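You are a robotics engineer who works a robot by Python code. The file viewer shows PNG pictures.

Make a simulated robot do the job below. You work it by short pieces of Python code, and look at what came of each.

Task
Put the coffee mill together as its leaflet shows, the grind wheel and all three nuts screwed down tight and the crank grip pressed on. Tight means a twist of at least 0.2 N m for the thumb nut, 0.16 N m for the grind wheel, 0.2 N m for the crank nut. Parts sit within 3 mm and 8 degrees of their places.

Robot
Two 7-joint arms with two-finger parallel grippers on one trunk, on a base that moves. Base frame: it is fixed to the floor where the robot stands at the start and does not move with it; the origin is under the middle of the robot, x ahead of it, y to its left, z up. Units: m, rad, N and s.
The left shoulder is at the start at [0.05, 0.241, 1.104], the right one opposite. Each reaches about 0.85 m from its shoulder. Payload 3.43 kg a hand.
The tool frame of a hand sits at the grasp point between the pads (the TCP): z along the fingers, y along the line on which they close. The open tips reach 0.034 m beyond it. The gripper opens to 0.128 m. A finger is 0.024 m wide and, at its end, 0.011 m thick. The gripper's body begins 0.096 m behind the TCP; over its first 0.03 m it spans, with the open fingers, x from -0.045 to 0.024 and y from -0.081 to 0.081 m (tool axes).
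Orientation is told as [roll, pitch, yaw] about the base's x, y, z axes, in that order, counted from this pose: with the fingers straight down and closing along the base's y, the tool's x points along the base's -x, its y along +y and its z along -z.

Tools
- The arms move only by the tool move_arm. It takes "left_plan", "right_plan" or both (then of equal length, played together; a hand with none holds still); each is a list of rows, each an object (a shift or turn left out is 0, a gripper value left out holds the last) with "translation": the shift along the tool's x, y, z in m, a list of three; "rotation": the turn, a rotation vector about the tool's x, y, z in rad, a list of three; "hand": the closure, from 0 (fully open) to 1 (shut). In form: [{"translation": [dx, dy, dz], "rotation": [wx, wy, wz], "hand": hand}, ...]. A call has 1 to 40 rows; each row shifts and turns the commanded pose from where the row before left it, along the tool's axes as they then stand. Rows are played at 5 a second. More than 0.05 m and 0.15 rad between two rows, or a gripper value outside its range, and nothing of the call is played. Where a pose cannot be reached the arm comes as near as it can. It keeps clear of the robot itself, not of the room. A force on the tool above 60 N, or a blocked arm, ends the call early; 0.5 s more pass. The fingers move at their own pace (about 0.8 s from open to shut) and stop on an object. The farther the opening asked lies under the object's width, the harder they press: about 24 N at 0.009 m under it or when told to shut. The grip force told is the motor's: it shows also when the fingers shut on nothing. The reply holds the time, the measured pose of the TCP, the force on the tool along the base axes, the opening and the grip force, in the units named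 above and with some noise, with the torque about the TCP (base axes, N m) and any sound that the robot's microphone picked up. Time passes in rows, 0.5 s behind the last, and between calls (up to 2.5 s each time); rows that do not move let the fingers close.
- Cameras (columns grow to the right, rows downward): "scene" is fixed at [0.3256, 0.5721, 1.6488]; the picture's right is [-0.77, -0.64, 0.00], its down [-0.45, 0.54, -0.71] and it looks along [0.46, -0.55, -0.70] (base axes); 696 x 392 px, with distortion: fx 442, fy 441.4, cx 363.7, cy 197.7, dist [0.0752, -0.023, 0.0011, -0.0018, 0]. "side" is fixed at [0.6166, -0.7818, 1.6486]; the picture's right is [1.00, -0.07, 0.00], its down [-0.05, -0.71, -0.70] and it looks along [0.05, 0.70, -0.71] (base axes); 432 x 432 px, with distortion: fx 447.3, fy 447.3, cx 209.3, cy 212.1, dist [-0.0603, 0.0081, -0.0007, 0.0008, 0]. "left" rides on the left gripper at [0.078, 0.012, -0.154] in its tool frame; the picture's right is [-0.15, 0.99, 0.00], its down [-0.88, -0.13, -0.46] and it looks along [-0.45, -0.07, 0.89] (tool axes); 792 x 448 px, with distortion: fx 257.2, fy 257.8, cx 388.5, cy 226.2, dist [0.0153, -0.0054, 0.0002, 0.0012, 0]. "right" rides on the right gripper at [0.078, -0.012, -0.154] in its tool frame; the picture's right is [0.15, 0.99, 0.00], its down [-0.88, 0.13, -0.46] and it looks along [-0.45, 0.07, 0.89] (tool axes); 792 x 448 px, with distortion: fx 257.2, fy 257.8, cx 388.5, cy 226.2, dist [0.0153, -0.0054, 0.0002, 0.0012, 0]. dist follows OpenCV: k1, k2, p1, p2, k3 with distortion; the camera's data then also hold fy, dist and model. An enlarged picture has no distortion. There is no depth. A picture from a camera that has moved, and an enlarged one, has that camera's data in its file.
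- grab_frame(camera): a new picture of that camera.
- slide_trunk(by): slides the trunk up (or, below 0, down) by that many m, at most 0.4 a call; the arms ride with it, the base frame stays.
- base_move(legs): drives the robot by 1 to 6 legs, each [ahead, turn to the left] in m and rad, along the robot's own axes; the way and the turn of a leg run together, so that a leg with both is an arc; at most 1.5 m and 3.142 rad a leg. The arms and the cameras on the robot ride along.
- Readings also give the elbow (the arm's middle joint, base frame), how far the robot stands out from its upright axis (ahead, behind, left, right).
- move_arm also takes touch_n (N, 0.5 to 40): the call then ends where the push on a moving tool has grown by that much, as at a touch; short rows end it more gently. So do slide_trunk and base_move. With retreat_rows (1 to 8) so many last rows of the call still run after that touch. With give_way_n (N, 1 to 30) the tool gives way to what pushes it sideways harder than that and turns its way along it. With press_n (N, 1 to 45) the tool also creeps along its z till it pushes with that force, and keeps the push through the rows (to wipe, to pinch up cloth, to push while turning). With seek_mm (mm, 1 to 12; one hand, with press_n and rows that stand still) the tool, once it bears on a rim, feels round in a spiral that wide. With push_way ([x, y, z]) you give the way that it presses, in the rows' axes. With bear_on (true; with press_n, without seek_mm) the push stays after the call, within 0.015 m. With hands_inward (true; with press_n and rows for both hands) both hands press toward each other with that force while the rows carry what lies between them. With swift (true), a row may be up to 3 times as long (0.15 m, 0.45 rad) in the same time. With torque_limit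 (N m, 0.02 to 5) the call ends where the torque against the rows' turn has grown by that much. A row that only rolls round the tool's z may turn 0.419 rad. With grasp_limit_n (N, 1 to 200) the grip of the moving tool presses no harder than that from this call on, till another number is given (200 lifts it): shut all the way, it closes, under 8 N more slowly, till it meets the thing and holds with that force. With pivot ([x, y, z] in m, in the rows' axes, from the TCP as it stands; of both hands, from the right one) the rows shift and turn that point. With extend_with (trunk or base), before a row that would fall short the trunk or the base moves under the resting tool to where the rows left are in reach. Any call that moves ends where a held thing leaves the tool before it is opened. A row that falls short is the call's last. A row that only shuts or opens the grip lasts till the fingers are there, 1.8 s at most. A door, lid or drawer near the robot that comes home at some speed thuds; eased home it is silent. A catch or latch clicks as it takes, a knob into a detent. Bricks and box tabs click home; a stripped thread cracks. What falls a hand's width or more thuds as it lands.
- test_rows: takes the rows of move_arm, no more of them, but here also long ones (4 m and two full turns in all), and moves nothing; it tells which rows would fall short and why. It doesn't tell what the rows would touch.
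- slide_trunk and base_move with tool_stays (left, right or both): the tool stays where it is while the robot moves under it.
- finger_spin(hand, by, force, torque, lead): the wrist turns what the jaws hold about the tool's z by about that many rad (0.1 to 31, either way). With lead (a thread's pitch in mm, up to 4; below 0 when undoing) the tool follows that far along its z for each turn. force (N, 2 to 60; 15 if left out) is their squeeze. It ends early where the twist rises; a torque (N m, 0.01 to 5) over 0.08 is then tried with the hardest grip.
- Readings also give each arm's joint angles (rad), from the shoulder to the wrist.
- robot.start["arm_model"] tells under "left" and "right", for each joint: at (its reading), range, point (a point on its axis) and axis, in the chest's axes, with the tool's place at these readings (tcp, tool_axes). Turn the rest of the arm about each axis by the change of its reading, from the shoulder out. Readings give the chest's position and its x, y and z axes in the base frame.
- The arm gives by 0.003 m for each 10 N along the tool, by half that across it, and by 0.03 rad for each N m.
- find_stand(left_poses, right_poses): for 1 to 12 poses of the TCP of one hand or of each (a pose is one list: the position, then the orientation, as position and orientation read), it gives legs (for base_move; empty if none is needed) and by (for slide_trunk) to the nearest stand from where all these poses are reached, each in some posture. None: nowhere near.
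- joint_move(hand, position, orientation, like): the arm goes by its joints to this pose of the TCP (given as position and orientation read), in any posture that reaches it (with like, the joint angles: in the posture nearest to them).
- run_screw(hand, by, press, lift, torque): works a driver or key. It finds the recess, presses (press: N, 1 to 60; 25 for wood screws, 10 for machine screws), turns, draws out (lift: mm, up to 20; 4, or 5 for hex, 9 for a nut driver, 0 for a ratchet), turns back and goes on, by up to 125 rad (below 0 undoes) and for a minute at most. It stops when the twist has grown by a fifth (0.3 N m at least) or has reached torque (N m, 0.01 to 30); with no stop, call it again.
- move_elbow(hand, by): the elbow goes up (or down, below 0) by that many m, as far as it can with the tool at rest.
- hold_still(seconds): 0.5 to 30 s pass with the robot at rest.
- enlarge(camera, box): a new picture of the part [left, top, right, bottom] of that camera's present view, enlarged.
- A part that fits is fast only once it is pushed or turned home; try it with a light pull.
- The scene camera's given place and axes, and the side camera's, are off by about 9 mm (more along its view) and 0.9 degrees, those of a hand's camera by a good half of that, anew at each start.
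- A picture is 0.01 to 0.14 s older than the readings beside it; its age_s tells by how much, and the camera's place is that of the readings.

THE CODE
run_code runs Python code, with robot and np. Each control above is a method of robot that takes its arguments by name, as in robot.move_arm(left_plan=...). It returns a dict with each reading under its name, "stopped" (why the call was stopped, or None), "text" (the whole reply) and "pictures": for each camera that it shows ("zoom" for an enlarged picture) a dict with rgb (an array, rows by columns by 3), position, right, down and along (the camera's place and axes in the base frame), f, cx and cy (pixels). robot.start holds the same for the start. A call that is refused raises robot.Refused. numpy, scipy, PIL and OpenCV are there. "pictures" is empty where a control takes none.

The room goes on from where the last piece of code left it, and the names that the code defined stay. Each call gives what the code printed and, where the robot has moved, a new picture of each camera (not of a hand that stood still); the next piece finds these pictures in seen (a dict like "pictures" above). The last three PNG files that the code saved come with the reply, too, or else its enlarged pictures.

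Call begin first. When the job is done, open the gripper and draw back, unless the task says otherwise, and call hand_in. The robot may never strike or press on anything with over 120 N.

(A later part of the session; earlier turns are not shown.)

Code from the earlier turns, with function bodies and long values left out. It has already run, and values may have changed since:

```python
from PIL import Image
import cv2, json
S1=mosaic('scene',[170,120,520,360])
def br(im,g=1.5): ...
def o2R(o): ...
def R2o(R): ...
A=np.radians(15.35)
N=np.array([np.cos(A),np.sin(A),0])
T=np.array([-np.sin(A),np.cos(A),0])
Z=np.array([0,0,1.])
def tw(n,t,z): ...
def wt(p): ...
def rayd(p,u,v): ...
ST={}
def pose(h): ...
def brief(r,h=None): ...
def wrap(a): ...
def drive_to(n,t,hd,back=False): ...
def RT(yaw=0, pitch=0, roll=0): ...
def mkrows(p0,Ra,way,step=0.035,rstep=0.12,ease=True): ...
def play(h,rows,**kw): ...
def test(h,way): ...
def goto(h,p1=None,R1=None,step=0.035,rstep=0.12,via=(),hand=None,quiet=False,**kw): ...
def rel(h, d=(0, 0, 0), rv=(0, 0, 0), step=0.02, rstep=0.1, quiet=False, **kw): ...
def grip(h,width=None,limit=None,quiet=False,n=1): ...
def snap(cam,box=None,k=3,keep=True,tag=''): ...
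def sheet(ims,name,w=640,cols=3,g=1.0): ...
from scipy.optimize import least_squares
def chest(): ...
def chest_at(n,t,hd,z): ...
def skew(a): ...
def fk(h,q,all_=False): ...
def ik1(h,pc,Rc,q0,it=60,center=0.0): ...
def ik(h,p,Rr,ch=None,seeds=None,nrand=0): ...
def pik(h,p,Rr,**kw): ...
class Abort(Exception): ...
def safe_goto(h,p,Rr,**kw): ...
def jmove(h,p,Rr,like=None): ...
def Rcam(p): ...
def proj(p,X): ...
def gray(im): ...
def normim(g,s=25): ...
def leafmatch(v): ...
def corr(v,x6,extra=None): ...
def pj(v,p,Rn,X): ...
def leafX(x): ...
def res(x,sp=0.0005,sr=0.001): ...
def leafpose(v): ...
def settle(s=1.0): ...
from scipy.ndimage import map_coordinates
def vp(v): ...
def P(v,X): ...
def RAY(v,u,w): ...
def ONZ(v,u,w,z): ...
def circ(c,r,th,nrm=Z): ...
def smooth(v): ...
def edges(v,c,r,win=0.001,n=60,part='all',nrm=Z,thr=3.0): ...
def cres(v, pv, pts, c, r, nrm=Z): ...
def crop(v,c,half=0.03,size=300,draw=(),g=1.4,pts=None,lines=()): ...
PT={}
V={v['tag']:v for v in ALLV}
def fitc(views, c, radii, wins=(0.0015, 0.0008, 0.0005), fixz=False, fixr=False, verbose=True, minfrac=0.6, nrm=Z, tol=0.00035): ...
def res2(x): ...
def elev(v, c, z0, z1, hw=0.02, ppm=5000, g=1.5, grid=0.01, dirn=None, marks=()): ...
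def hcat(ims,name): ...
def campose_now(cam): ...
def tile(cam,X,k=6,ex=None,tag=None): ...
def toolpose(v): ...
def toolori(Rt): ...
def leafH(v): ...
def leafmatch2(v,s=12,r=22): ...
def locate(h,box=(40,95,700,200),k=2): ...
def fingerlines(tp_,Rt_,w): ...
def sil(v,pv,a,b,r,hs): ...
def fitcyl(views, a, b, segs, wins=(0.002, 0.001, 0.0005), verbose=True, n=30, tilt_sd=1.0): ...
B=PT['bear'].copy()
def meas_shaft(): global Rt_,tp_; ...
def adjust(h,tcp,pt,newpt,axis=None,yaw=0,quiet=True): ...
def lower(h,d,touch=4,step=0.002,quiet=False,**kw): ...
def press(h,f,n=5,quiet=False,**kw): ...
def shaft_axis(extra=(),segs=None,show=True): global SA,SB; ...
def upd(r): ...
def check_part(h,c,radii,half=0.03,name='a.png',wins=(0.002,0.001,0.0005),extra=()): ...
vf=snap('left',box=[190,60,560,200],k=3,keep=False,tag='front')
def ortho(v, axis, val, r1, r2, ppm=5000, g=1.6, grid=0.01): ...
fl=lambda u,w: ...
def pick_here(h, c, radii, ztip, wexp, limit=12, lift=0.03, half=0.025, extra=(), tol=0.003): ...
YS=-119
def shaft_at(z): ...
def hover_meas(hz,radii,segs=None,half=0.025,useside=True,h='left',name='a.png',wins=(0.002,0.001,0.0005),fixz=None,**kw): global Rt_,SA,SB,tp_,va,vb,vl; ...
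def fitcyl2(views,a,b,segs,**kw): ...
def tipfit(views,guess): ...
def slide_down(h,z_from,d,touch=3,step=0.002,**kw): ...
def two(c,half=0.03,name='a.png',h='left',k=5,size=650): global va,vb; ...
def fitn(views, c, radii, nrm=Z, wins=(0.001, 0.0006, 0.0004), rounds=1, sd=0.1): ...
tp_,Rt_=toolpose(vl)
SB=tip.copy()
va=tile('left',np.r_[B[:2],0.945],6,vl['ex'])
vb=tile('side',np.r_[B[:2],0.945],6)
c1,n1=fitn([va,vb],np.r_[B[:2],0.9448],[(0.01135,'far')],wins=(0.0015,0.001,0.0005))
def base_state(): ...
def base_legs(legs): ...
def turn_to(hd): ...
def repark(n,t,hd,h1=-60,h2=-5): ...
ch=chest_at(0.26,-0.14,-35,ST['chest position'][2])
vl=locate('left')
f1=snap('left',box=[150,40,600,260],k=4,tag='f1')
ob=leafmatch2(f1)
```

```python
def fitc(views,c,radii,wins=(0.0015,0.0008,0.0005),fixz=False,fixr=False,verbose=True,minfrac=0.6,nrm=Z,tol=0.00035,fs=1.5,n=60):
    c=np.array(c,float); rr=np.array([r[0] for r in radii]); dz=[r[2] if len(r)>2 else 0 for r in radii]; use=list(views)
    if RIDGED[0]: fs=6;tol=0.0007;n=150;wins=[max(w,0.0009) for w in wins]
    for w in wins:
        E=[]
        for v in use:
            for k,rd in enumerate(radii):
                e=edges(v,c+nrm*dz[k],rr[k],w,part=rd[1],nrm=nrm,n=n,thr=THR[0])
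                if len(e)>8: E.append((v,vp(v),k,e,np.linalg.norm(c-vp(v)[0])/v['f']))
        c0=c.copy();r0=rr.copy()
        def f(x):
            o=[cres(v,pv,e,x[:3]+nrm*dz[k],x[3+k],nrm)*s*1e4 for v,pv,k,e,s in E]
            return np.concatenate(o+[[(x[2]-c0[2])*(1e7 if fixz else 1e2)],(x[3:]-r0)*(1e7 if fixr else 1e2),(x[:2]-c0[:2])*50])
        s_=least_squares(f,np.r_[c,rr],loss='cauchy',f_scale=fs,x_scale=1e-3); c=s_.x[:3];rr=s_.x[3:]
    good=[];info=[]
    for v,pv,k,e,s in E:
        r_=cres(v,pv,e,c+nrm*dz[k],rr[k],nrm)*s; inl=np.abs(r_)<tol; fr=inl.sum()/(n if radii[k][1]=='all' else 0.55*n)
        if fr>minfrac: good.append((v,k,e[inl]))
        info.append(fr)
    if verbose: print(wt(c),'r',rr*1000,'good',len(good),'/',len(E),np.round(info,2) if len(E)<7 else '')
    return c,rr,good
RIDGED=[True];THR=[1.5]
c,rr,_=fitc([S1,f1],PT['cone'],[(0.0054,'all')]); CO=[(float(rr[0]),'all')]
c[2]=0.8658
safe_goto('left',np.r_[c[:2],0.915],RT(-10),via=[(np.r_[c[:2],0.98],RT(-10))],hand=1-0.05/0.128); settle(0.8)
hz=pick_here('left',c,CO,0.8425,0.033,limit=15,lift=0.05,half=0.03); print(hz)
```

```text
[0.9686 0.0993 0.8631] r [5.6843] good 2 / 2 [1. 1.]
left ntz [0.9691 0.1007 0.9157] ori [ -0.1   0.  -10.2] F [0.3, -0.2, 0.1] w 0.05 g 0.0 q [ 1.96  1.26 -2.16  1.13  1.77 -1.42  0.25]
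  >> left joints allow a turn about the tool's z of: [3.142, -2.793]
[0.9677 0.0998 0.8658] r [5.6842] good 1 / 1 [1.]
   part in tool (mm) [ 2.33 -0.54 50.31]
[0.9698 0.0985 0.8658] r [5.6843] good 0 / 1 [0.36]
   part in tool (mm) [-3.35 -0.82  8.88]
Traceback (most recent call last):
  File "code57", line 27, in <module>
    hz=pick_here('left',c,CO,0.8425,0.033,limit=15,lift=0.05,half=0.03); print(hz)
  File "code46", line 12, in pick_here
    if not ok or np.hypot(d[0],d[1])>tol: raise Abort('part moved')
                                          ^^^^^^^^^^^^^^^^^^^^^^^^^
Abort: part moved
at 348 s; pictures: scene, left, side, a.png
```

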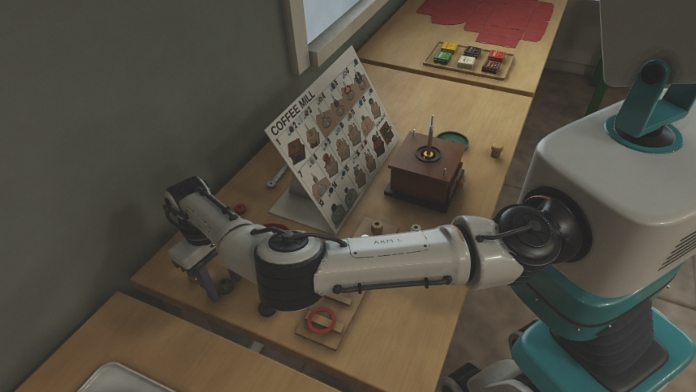

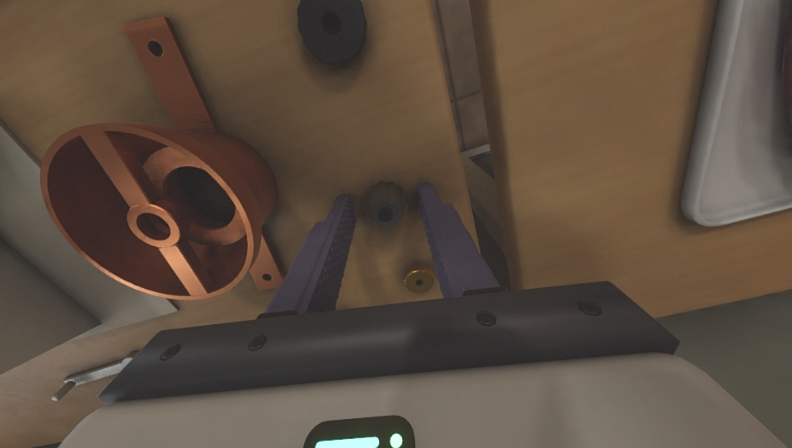

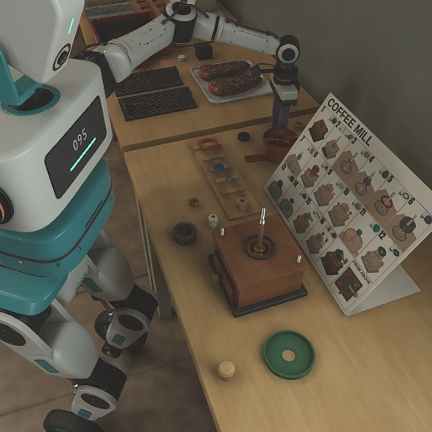

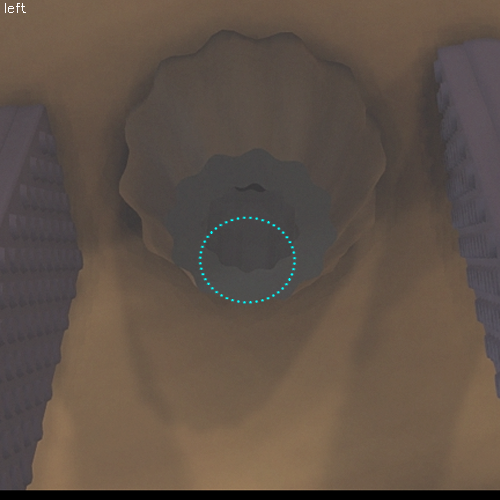

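```python
def coarse(v,c,radii,rng=0.005,st=0.00025,nrm=Z):
    im=cv2.GaussianBlur(v['rgb'].astype(np.float32),(0,0),1.5); pv=vp(v); th=np.linspace(0,2*np.pi,72,endpoint=False)
    gs=np.arange(-rng,rng+1e-9,st); D=(gs[:,None,None]*N+gs[None,:,None]*T).reshape(-1,3); sc=np.zeros(len(D))
    for rd in radii:
        cc=c+nrm*(rd[2] if len(rd)>2 else 0); t_=th
        if rd[1]!='all':
            toc=pv[0]-cc;toc[2]=0;toc/=np.linalg.norm(toc);k=(circ(cc,1,th,nrm)-cc)@toc; t_=th[k<0.15] if rd[1]=='far' else th[k>-0.15]
        vals=[]
        for dr in(-0.0005,0.0005):
            X=(circ(cc,rd[0]+dr,t_,nrm)[None]+D[:,None]).reshape(-1,3); q=pj(v,*pv,X)
            vals.append(np.stack([map_coordinates(im[...,k],[q[:,1],q[:,0]],order=1) for k in range(3)],-1).reshape(len(D),len(t_),3))
        sc+=np.sqrt(np.minimum(np.linalg.norm(vals[1]-vals[0],axis=-1),30)).sum(1)
    return c+D[sc.argmax()]
def check_part(h,c,radii,half=0.03,name='a.png',wins=(0.001,0.0006),extra=(),rng=0.005):
    global va
    a=va=tile(h,c,5); c0=coarse(a,c,radii,rng); cc,_,good=fitc([a],c0,radii,wins=wins[-2:],fixz=True,fixr=True,minfrac=0.5)
    tp_,Rt_=toolpose(a); d=Rt_.T@(cc-tp_); print('   part in tool (mm)',np.round(d*1000,2))
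    sheet([crop(a,c,half,500,draw=[(cc+Z*(r[2] if len(r)>2 else 0),r[0]) for r in radii],g=1.9)]+[crop(tile(e,c,6),c,half,500,g=1.9) for e in extra],name,w=500)
    return (len(good)>0),cc-tp_,d
c=tw(0.967,0.1,0.8658); CO=[(0.00545,'all'),(0.0097,'all')]
ok,dw,d=check_part('left',c,CO); print(fitc([va],pose('left')[0]*[1,1,0]+dw*[1,1,0]+Z*0.8658,CO,fixz=True)[1])
```

```text
[0.966  0.1003 0.8658] r [5.45 9.7 ] good 2 / 2 [0.83 0.84]
   part in tool (mm) [0.72 0.3  8.88]
[0.966  0.1003 0.8658] r [5.5949 9.947 ] good 2 / 2 [0.84 0.87]
[0.0056 0.0099]
at 348 s; pictures: a.png
```

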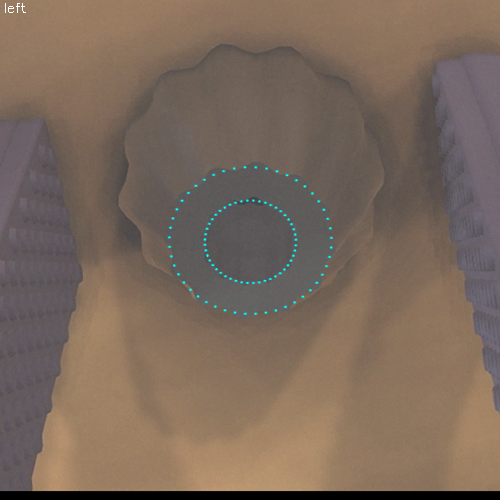

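```python
CO=[(0.0056,'all'),(0.00995,'all')]
grip('left',None,limit=15,n=3)
assert abs(ST['left_width']-0.033)<0.004
rel('left',(0,0,0.05),step=0.008,quiet=True); rel('left',(0,0,0.10),quiet=True)
safe_goto('left',np.r_[SB[:2],1.10],RT(YS),via=[(tw(0.76,0.0,1.09),RT(-40)),(tw(0.69,-0.25,1.11),RT(-90))],step=0.03); settle(1.2)
def hover(hz,radii,half=0.025,h='left',name='a.png',tipv=True,rng=0.002,sd=0.03,hx=0.0,hy=0.0,side=True):
    global tp_,Rt_,va,vb,vl,SB,c1,n1
    vl=locate(h); tp_,Rt_=toolpose(vl); c=tp_+Rt_@[hx,hy,hz]
    va=tile(h,c-Z*0.005,5,vl['ex']); vb=tile('side',c-Z*0.015,6)
    print('n',vl['n'],'tcp',wt(tp_),toolori(Rt_))
    c0=coarse(va,c,radii,rng); c1,_,_=fitc([va],c0,radii,wins=(0.001,0.0006),fixz=True,fixr=True); print('   in tool, z assumed',np.round(Rt_.T@(c1-tp_)*1000,2))
    if side:
        c1,_,_=fitc([va,vb],c1,radii,wins=(0.001,0.0006),fixr=True); print('   in tool, two views',np.round(Rt_.T@(c1-tp_)*1000,2))
    dr=[(c1+Z*(r[2] if len(r)>2 else 0),r[0]) for r in radii]
    if tipv:
        rg=RIDGED[0];RIDGED[0]=False; dr.append((SB,0.00195)); 
        vs={True:[va,vb],'side':[vb],'hand':[va]}[tipv]
        t_,_,_=fitc(vs,SB,[(0.00195,'all')],wins=(0.001,0.0006,0.0004),minfrac=0.4,fixr=True,fixz=len(vs)==1,tol=0.0002); RIDGED[0]=rg
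    sheet([crop(va,c-Z*0.005,half,700,draw=dr,g=1.9),crop(vb,c-Z*0.015,half*1.6,700,draw=dr,g=1.9)],name,w=700)
    return c1
hover(0.0089,CO,tipv='side',half=0.028); print('err',wt(SB-c1)*1000)
```

```text
left ntz [0.9676 0.0997 0.8757] ori [ -0.1   0.  -10.2] F [0.31, -0.21, 0.08] w 0.0347 g 14.2 q [ 1.85  1.26 -2.16  1.13  1.79 -1.32  0.25]
  >> left joints allow a turn about the tool's z of: [3.142, -2.793]
left ntz [ 0.6825 -0.3888  1.097 ] ori [   0.1    0.1 -118.8] F [0.1, -0.8, -2.3] w 0.0347 g 15.1 q [ 2.03  0.22 -1.71  1.29  2.01 -1.66 -0.41]
  >> left joints allow a turn about the tool's z of: [2.618, -3.84]
!! off by [-0.0004 -0.0012 -0.003 ]
n 46 tcp [ 0.6834 -0.3881  1.0981] [  -0.02   -0.11 -118.79]
[ 0.6839 -0.3876  1.0892] r [5.6  9.95] good 2 / 2 [1.   0.98]
   in tool, z assumed [0.68 0.25 8.9 ]
[ 0.6835 -0.3881  1.0878] r [5.6  9.95] good 4 / 4 [1.   0.97 1.   0.91]
   in tool, two views [ 0.07  0.07 10.22]
[ 0.6837 -0.3864  1.0587] r [1.95] good 0 / 1 [0.18]
err [ -0.5868   0.4682 -29.1547]
at 362 s; pictures: scene, left, side, a.png
```

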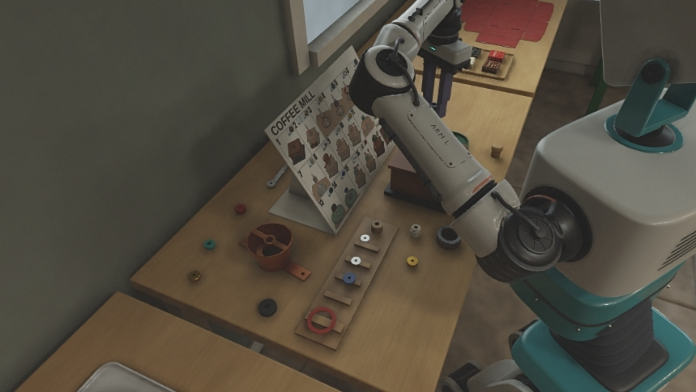

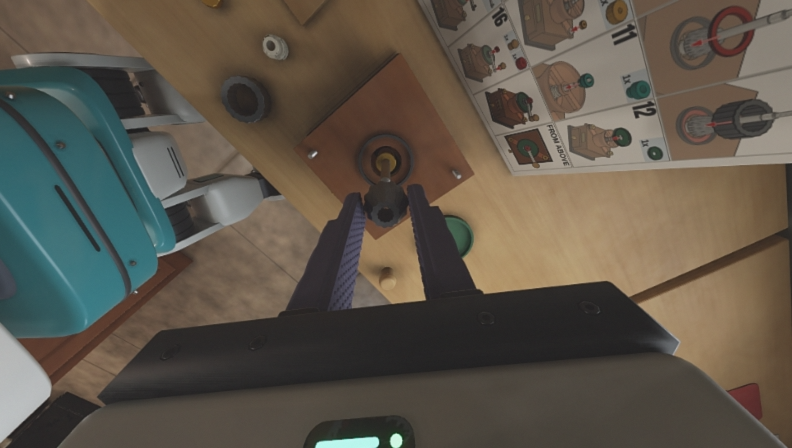

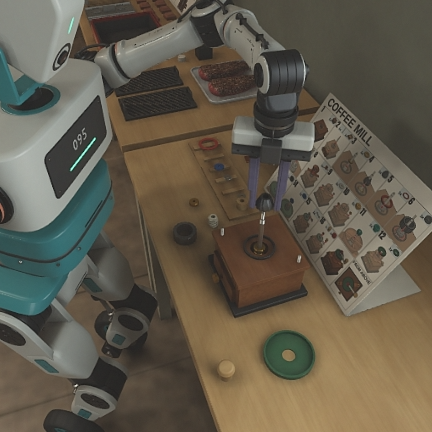

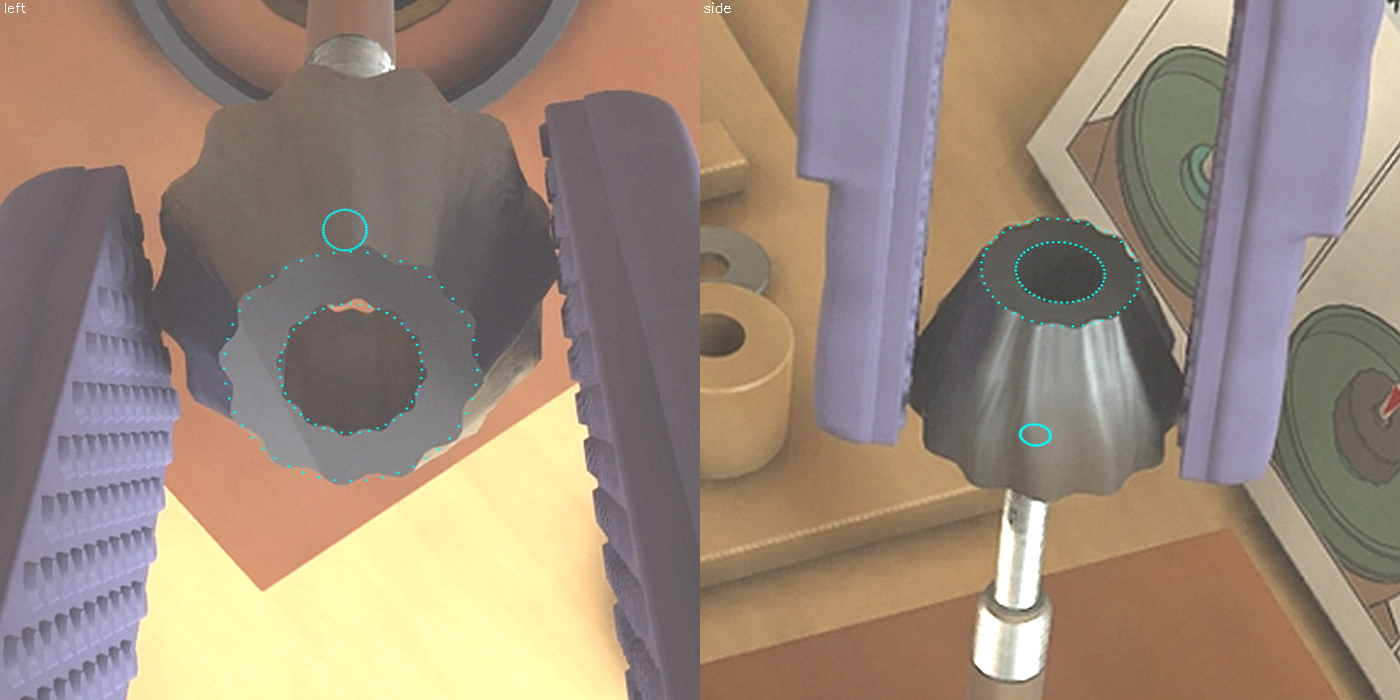

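```python
cb,rb,_=fitc([va,vb],c1-Z*0.024,[(0.0168,'near')],wins=(0.0015,0.001,0.001)); ax=c1-cb; print('axis',wt(ax)*1000,np.degrees(wt(ax)[:2]/ax[2]))
adjust('left',tp_,c1,np.r_[SB[:2],c1[2]-0.003],-Rt_[:,2]); 
lower('left',0.030,touch=2.5,step=0.003,quiet=True); settle(1.0)
hover(0.0102,CO,half=0.028); 
RIDGED[0]=False; SB=tipfit([va,vb],SB); RIDGED[0]=True
cb,rb,_=fitc([va,vb],c1-Z*0.024,[(0.0168,'near')],wins=(0.0015,0.001,0.001)); ax=c1-cb; print('axis',wt(ax)*1000,np.degrees(wt(ax)[:2]/ax[2]))
print('err top',wt(shaft_at(c1[2])-c1)*1000,'err bottom',wt(shaft_at(cb[2])-cb)*1000)
```

```text
[ 0.6834 -0.3886  1.0655] r [17.5742] good 2 / 2 [0.73 0.73]
axis [ 0.0425  0.5283 22.3797] [0.1089 1.3524]
   went down 28.4 of 30.0 mm
n 43 tcp [ 0.6829 -0.3884  1.065 ] [   0.24    0.32 -118.75]
[ 0.6832 -0.3883  1.0548] r [5.6  9.95] good 2 / 2 [1.   0.97]
   in tool, z assumed [ 0.16  0.16 10.2 ]
[ 0.6832 -0.3882  1.0549] r [5.6  9.95] good 4 / 4 [1.   0.97 0.87 0.89]
   in tool, two views [ 0.2   0.05 10.12]
[ 0.6828 -0.3876  1.0589] r [1.95] good 2 / 2 [0.53 0.85]
[ 0.6828 -0.3876  1.0589] r [1.95] good 2 / 2 [0.53 0.85]
[ 0.6831 -0.389   1.0329] r [17.7151] good 2 / 2 [0.67 0.72]
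axis [ 0.086   0.7335 22.0244] [0.2236 1.9082]
err top [-0.3133  0.6258  0.    ] err bottom [-0.1844  1.43    0.    ]
at 366 s; pictures: scene, left, side, a.png
```

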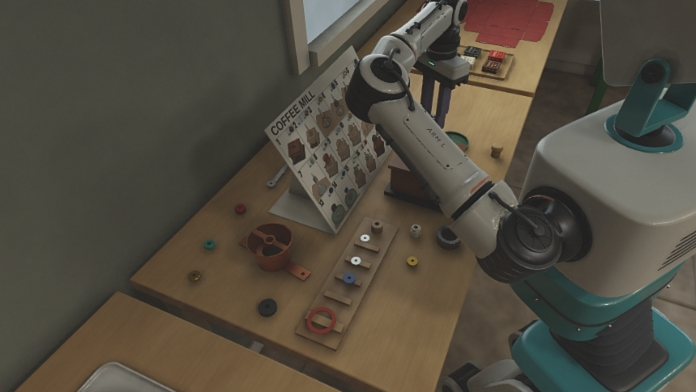

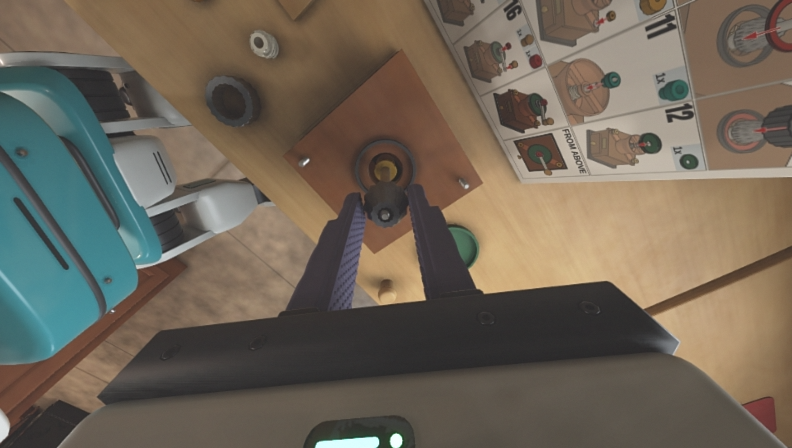

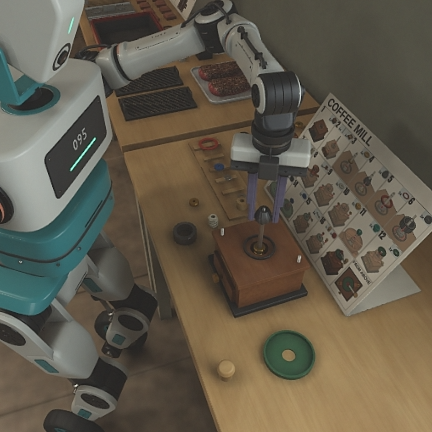

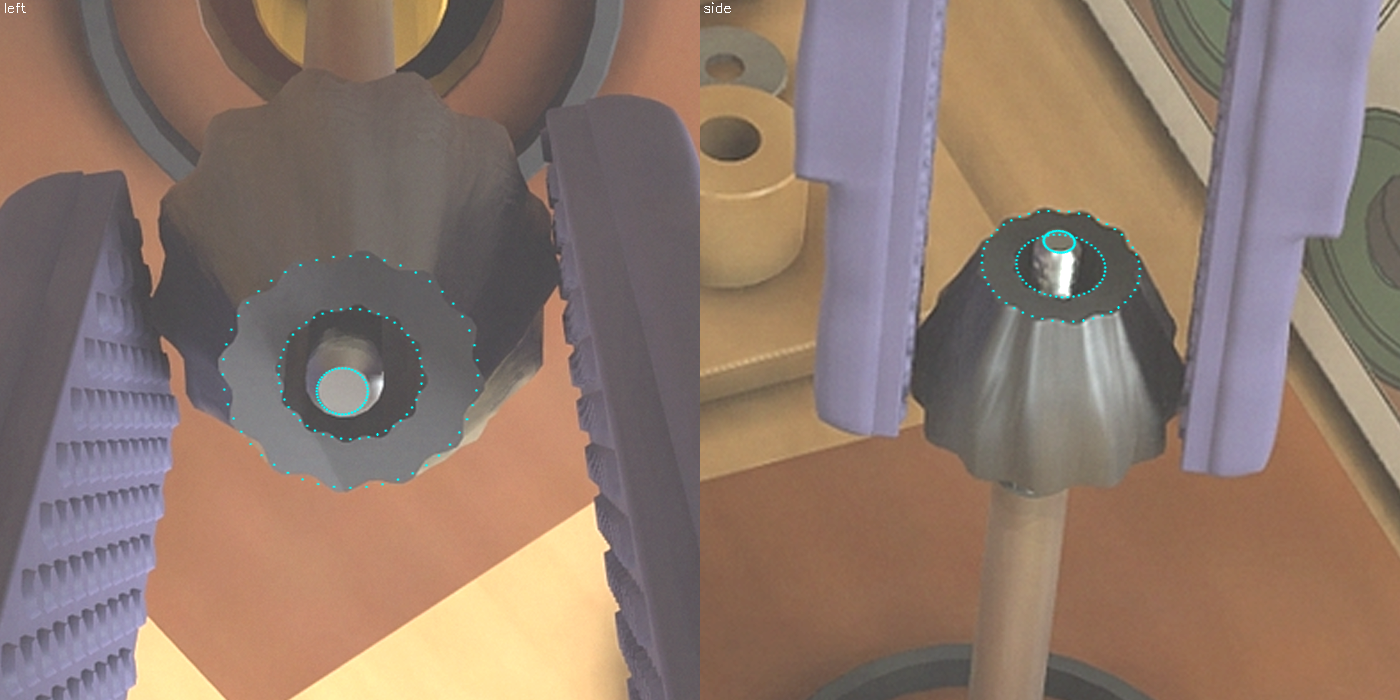

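```python
e=shaft_at(c1[2]-0.02)-c1; rel('left',[*wt(e)[:2],0],quiet=True); settle(0.5)
r=slide_down('left',1.03,0.022,touch=3.5,step=0.001)
if not r['stopped']: r=slide_down('left',1.01,0.056,touch=4,step=0.002)
settle(0.8); print(wt(np.array(ST['left_mean force'])))
two(pose('left')[0]-Z*0.02)
```

```text
left ntz [ 0.6826 -0.3869  1.0417] ori [   0.3    0.3 -118.8] F [0.2, 0.2, -2.0] w 0.0347 g 14.7 q [ 1.95  0.25 -1.75  1.39  1.94 -1.56 -0.36]
  >> left joints allow a turn about the tool's z of: [2.618, -3.665]
   went down 22.9 of 22.0 mm
left ntz [ 0.6832 -0.387   0.9875] ori [   0.3    0.3 -118.8] F [0.5, 0.1, -0.8] w 0.0347 g 14.1 q [ 1.88  0.26 -1.81  1.44  1.88 -1.46 -0.33]
  >> left joints allow a turn about the tool's z of: [2.618, -3.665]
   went down 54.2 of 56.0 mm
[-0.1227  0.0441 -0.8   ]
at 379 s; pictures: scene, left, side, a.png
```

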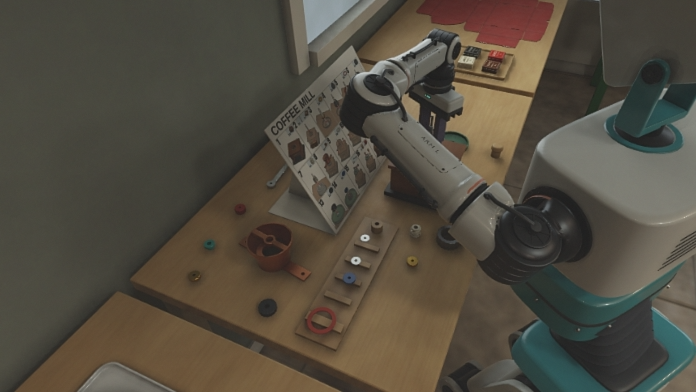

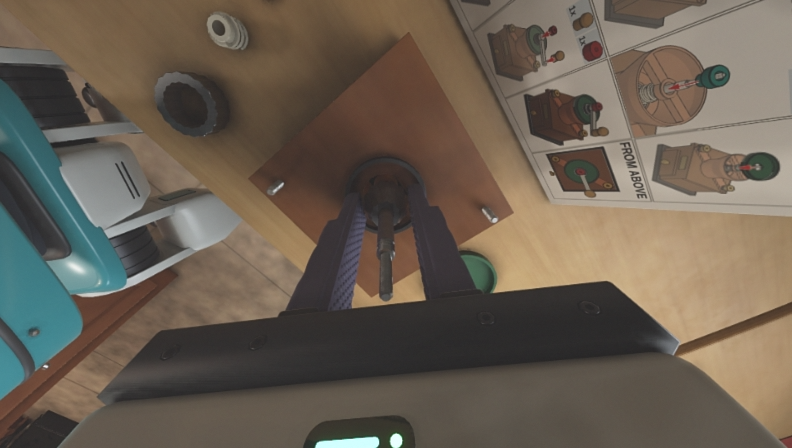

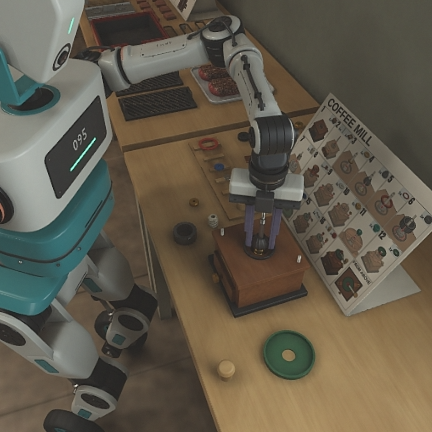

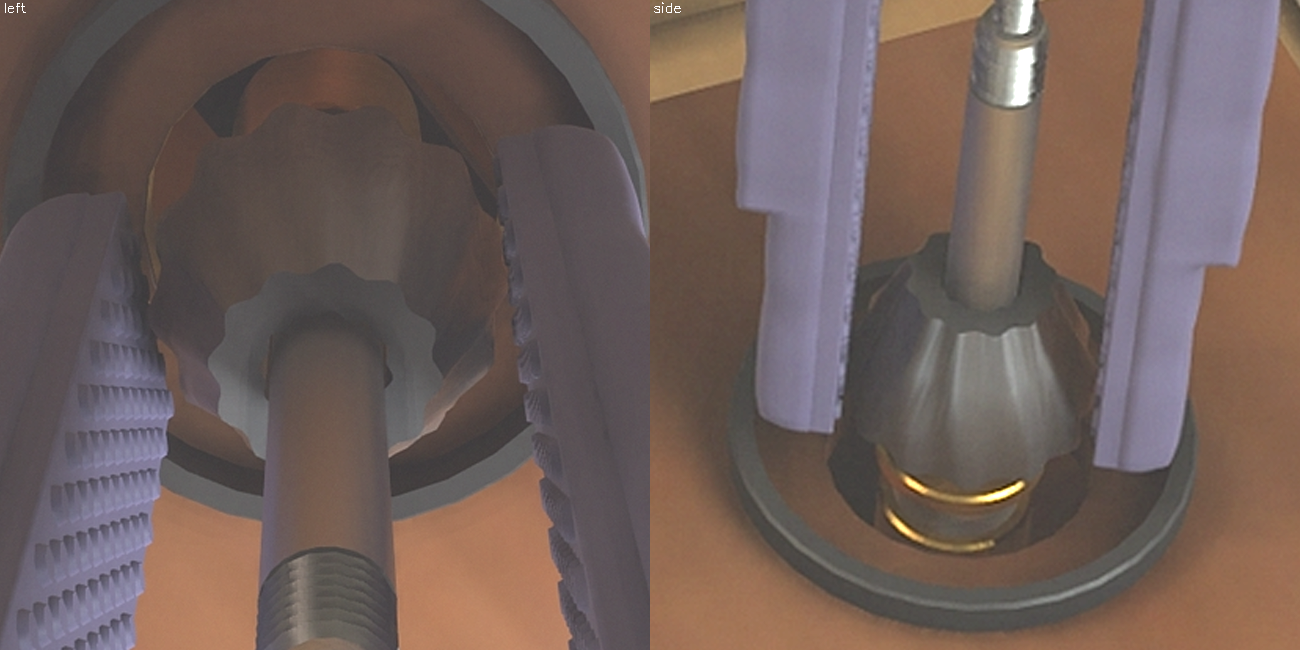

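```python
r=slide_down('left',0.956,0.013,touch=2.5,step=0.001)
press('left',4,n=4)
grip('left',0.042,n=3,quiet=True)
rel('left',(0,0,0.125),step=0.015,quiet=True); settle(0.8)
vl=locate('left'); va=tile('left',np.r_[B[:2],0.96],6,vl['ex']); vb=tile('side',np.r_[B[:2],0.96],6)
c1,_,_=fitc([va,vb],np.r_[B[:2],0.9688],[(0.00995,'all')],fixr=True,wins=(0.0015,0.001,0.001))
sheet([crop(u,c1,0.035,600,draw=[(c1,0.00995)],g=1.8) for u in (va,vb)],'b.png',w=600)
RIDGED[0]=False;THR[0]=2.5
c=PT['red']; RD=[(0.0209,'near'),(0.0285,'far')]
safe_goto('left',np.r_[c[:2],0.915],RT(0),via=[(tw(0.70,-0.2,1.10),RT(-60)),(np.r_[c[:2],0.99],RT(0))],hand=1-0.070/0.128); settle(0.8)
ok,dw,d=check_part('left',c,RD,half=0.04)
```

```text
left ntz [ 0.6834 -0.3873  0.9802] ori [   0.2    0.3 -118.8] F [1.1, -0.5, 0.4] w 0.0345 g 14.3 q [ 1.87  0.26 -1.81  1.44  1.87 -1.45 -0.33]
STOPPED: stopped in row 10 (left hand): the force on the tool changed by as much as was asked; the commanded pose now lies on the row's line, as far along as the tool got
  >> left joints allow a turn about the tool's z of: [2.618, -3.665] | stopped in row 10 (left hand): the force on the tool changed by as much as was asked; the commanded pose now lies on the row's line, as far along as the tool got
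   went down 7.4 of 13.0 mm
left ntz [ 0.6834 -0.3873  0.9801] ori [   0.1    0.1 -118.8] F [0.37, 0.08, 2.13] w 0.0345 g 14.1 q [ 1.86  0.26 -1.81  1.44  1.87 -1.45 -0.33]
  >> left joints allow a turn about the tool's z of: [2.618, -3.665]
   dz -0.1 mm
[ 0.6834 -0.3877  0.9687] r [9.95] good 2 / 2 [0.91 0.71]
left ntz [0.738  0.0913 0.9129] ori [-0.1  0.3  0. ] F [0.3, -0.4, 0.1] w 0.0704 g 0.1 q [ 1.96  1.93 -1.92  2.22  1.48 -1.66  0.92]
  >> left joints allow a turn about the tool's z of: [3.84, -2.094]
!! off by [ 0.0017 -0.0026 -0.0021]
[0.7367 0.0941 0.86  ] r [20.9 28.5] good 2 / 2 [0.94 0.88]
   part in tool (mm) [ 0.55  1.74 53.37]
at 395 s; pictures: scene, left, side, b.png, a.png
```

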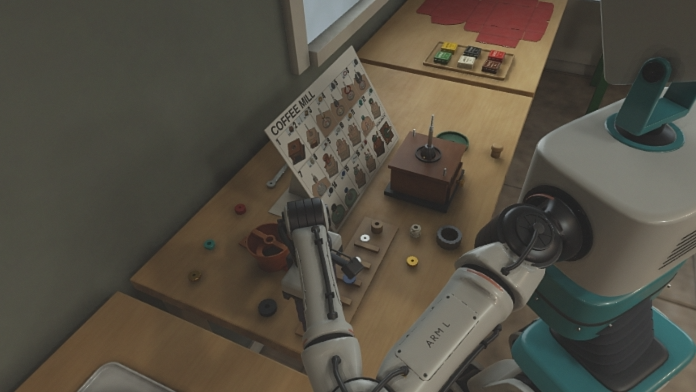

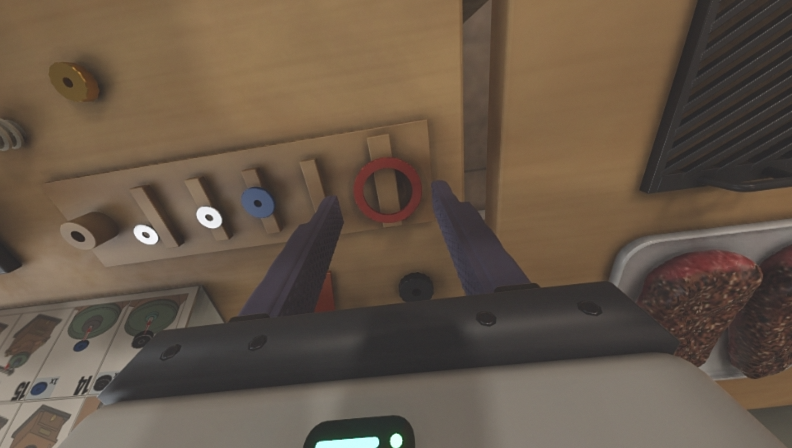

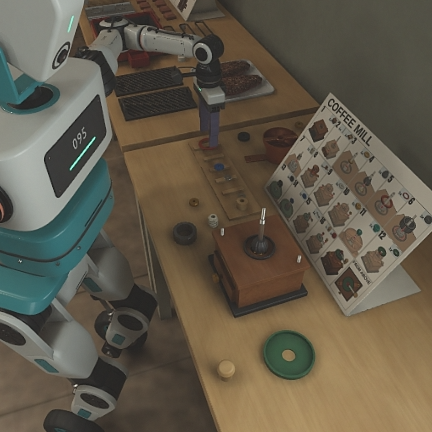

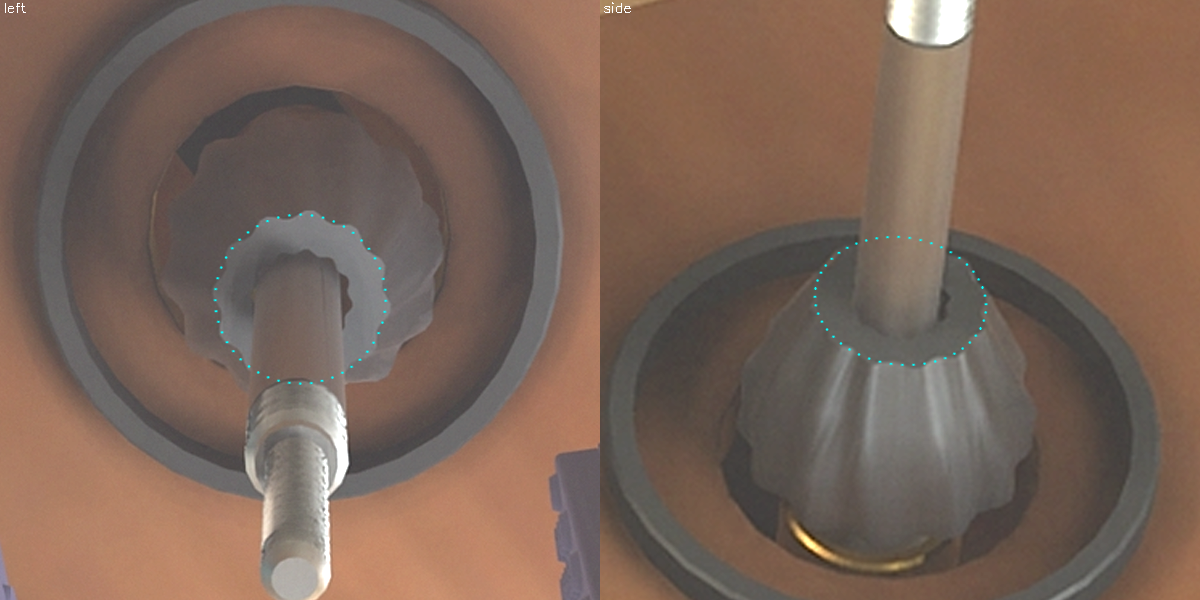

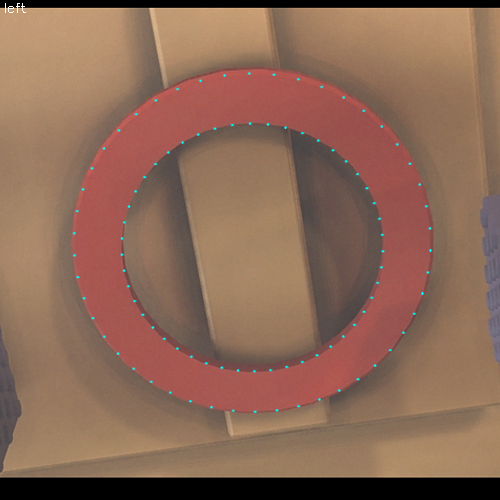

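```python
KT=[4]
def check_part(h,c,radii,half=0.03,name='a.png',wins=(0.001,0.0006),extra=(),rng=0.005):
    global va
    a=va=tile(h,c,KT[0]); c0=coarse(a,c,radii,rng); cc,_,good=fitc([a],c0,radii,wins=wins[-2:],fixz=True,fixr=True,minfrac=0.5)
    tp_,Rt_=toolpose(a); d=Rt_.T@(cc-tp_); print('   part in tool (mm)',np.round(d*1000,2))
    sheet([crop(a,c,half,500,draw=[(cc+Z*(r[2] if len(r)>2 else 0),r[0]) for r in radii],g=1.9)]+[crop(tile(e,c,6),c,half,500,g=1.9) for e in extra],name,w=500)
    return (len(good)>0),cc-tp_,d
seat,sr,_=fitc([V[t] for t in('S1','S2','m0','m1','m8','m9')],np.r_[B[:2],0.9448],[(0.0292,'near'),(0.0325,'far')])
hz=pick_here('left',c,RD,0.8553,0.057,limit=10,half=0.04,extra=['side']); print(hz)
```

```text
[ 0.6831 -0.3873  0.9467] r [29.495  32.7251] good 12 / 12 
[0.7367 0.0941 0.86  ] r [20.9 28.5] good 2 / 2 [0.94 0.88]
   part in tool (mm) [ 0.57  1.74 53.37]
[0.7363 0.0938 0.86  ] r [20.9 28.5] good 2 / 2 [0.97 1.  ]
   part in tool (mm) [-0.02  0.33 27.63]
left ntz [0.7363 0.0939 0.8874] ori [-0.2  0.2  0. ] F [-0.18, -0.05, -0.02] w 0.0576 g 9.0 q [ 1.94  1.94 -1.99  2.22  1.43 -1.59  0.91]
  >> left joints allow a turn about the tool's z of: [3.84, -2.094]
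left ntz [0.7365 0.0927 0.9177] ori [-0.1  0.3 -0.1] F [-0.01, -0.22, 0.11] w 0.0576 g 9.3 q [ 1.96  1.93 -1.9   2.22  1.49 -1.68  0.91]
[0.7371 0.0935 0.8901] r [20.9 28.5] good 2 / 2 [1.   0.88]
   part in tool (mm) [ 0.02  0.25 27.48]
0.027633878188966704
at 403 s; pictures: scene, left, side, a.png
```

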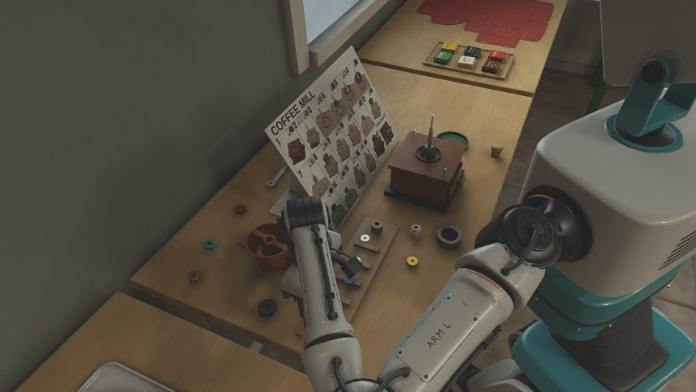

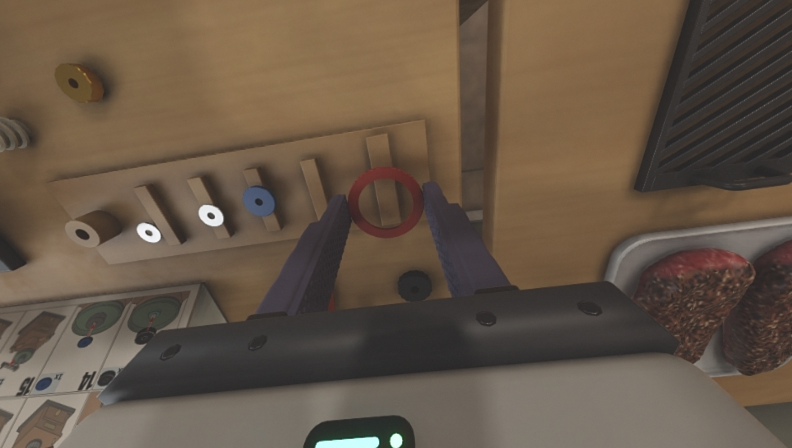

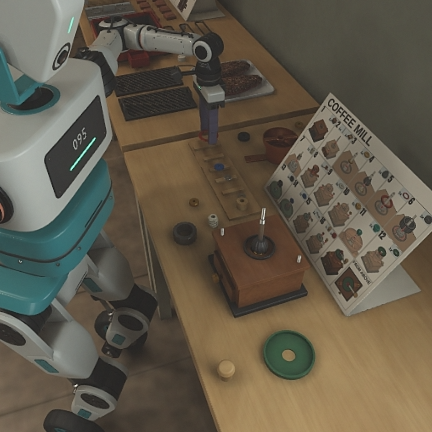

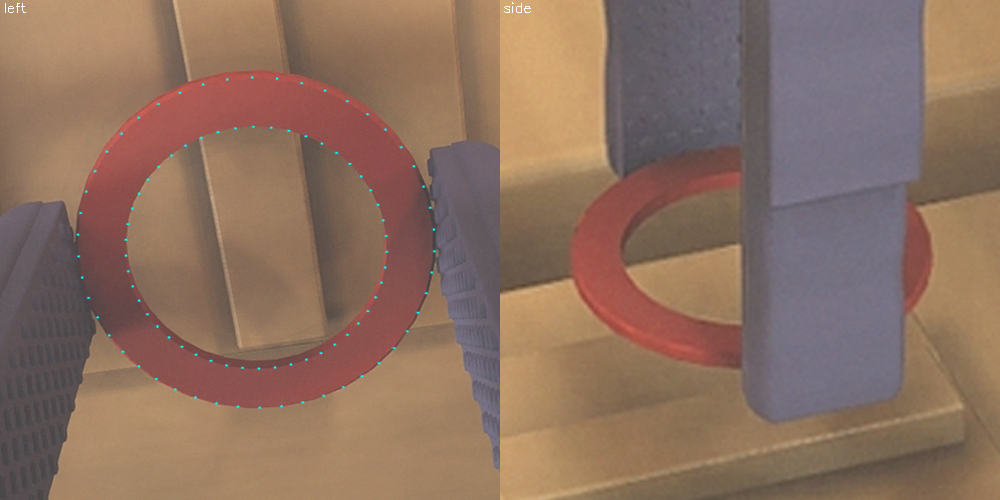

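```python
rel('left',(0,0,0.10),quiet=True)
safe_goto('left',np.r_[SB[:2],1.102],RT(YS),via=[(tw(0.72,-0.05,1.07),RT(-30)),(tw(0.69,-0.25,1.11),RT(-90))],step=0.03); settle(0.8)
KH=[5]
def hover(hz,radii,half=0.025,h='left',name='a.png',tipv=False,rng=0.002,hx=0.0,hy=0.0,side=True,more=()):
    global tp_,Rt_,va,vb,vl,SB,c1,n1
    vl=locate(h); tp_,Rt_=toolpose(vl); c=tp_+Rt_@[hx,hy,hz]
    va=tile(h,c-Z*0.003,KH[0],vl['ex']); vb=tile('side',c-Z*0.01,min(6,KH[0]+2))
    print('n',vl['n'],'tcp',wt(tp_),toolori(Rt_))
    c0=coarse(va,c,radii,rng); c1,_,_=fitc([va],c0,radii,wins=(0.001,0.0006),fixz=True,fixr=True); print('   in tool, z assumed',np.round(Rt_.T@(c1-tp_)*1000,2))
    if side:
        c1,_,_=fitc([va,vb],c1,radii,wins=(0.001,0.0006),fixr=True); print('   in tool, two views',np.round(Rt_.T@(c1-tp_)*1000,2))
    dr=[(c1+Z*(r[2] if len(r)>2 else 0),r[0]) for r in radii]+list(more)
    if tipv:
        rg=RIDGED[0];RIDGED[0]=False
        t_,_,g_=fitc([va,vb],SB,[(0.00195,'all')],wins=(0.001,0.0006,0.0004),minfrac=0.4,fixr=True,tol=0.0002); RIDGED[0]=rg
        if len(g_)==2: SB=t_
        dr.append((SB,0.00195))
    sheet([crop(va,c-Z*0.003,half,700,draw=dr,g=1.9),crop(vb,c-Z*0.01,half*1.4,700,draw=dr,g=1.9)],name,w=700)
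    return c1
lower('left',0.085,touch=3,step=0.005,quiet=True); settle(0.8)
KH[0]=4; hover(0.0276,RD,half=0.04); print('err',wt(seat-c1)*1000); fitn([va,vb],c1,RD)
```

```text
left ntz [ 0.6819 -0.3875  1.1001] ori [   0.1    0.  -119. ] F [-0.1, -0.3, 0.5] w 0.0576 g 9.0 q [ 1.91  0.22 -1.5   1.29  1.85 -1.79 -0.36]
  >> left joints allow a turn about the tool's z of: [2.618, -3.491]
   went down 84.4 of 85.0 mm
n 39 tcp [ 0.6831 -0.3879  1.0167] [   0.12   -0.08 -119.02]
[ 0.6833 -0.3881  0.9891] r [20.9 28.5] good 2 / 2 [0.85 0.88]
   in tool, z assumed [-0.01  0.2  27.6 ]
[ 0.6832 -0.388   0.9893] r [20.9 28.5] good 4 / 4 [0.82 0.76 0.94 0.7 ]
   in tool, two views [ 0.02  0.09 27.4 ]
err [ -0.1294   0.7229 -42.5152]
   centre [ 0.6832 -0.3881  0.9892] tilt deg (n,t) [-0.21  0.84] inl 0.81
at 418 s; pictures: scene, left, side, a.png
```

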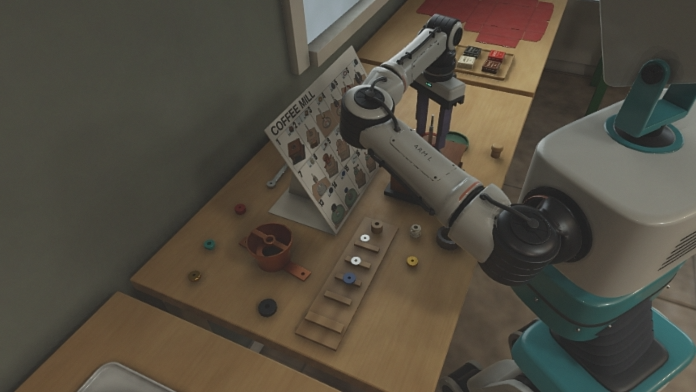

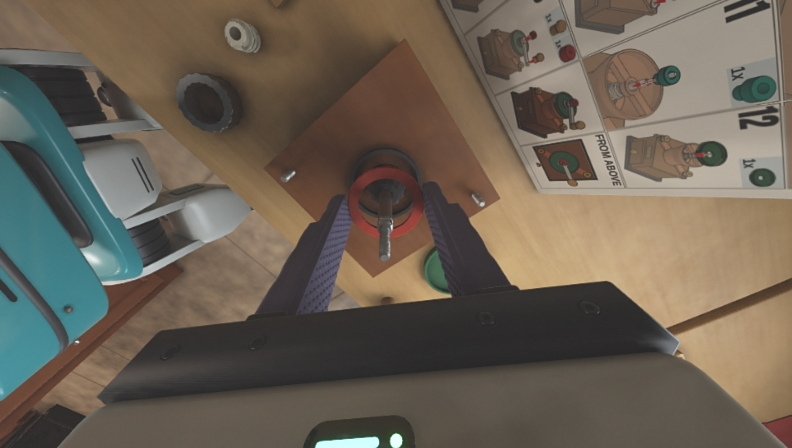

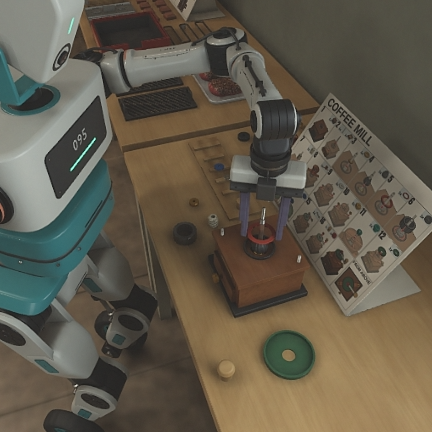

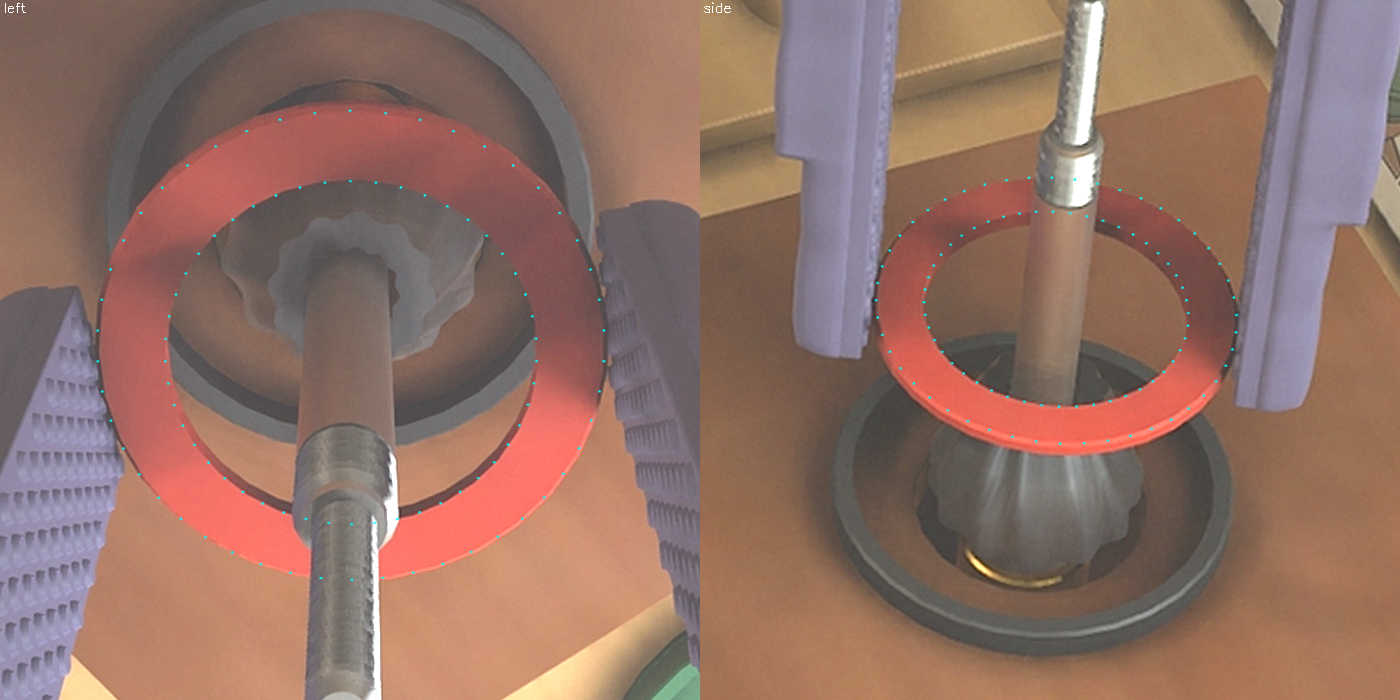

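```python
rel('left',[*wt(seat-c1)[:2],0],quiet=True)
lower('left',0.035,touch=2,step=0.002,quiet=True); settle(0.8)
hover(0.0275,RD,half=0.04); e=wt(seat-c1); print('err',e*1000)
rel('left',[*e[:2],0],quiet=True)
lower('left',0.005,touch=1.5,step=0.0005,quiet=True); rel('left',(0,0,0.0005),quiet=True); settle(0.5)
hover(0.0275,RD,half=0.04); e=wt(seat-c1); print('err',e*1000)
if np.hypot(*e[:2])<0.0004:
    grip('left',0.066,n=3,quiet=True); rel('left',(0,0,0.03),step=0.01,quiet=True); settle(0.6)
    KH[0]=4; va=tile('left',seat,4); vb=tile('side',seat,6); sheet([crop(u,seat,0.04,650,g=1.8) for u in(va,vb)],'b.png',w=650)
```

```text
went down 32.4 of 35.0 mm
n 36 tcp [ 0.6832 -0.388   0.9829] [   0.07   -0.07 -119.03]
[ 0.6833 -0.3882  0.9554] r [20.9 28.5] good 2 / 2 [0.94 0.82]
   in tool, z assumed [-0.04  0.18 27.5 ]
[ 0.6832 -0.3881  0.9555] r [20.9 28.5] good 4 / 4 [0.94 0.76 1.   0.64]
   in tool, two views [-0.01  0.04 27.43]
err [-0.0906  0.8282 -8.7714]
   went down 2.9 of 5.0 mm
n 36 tcp [ 0.6828 -0.3872  0.9798] [   0.08   -0.07 -119.02]
[ 0.683  -0.3873  0.9523] r [20.9 28.5] good 2 / 2 [0.97 0.76]
   in tool, z assumed [ 0.03  0.16 27.5 ]
[ 0.6829 -0.3872  0.9524] r [20.9 28.5] good 4 / 4 [0.97 0.67 1.   0.67]
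   in tool, two views [ 0.02  0.02 27.43]
err [ 0.2446 -0.0817 -5.6302]
at 430 s; pictures: scene, left, side, a.png, b.png
```

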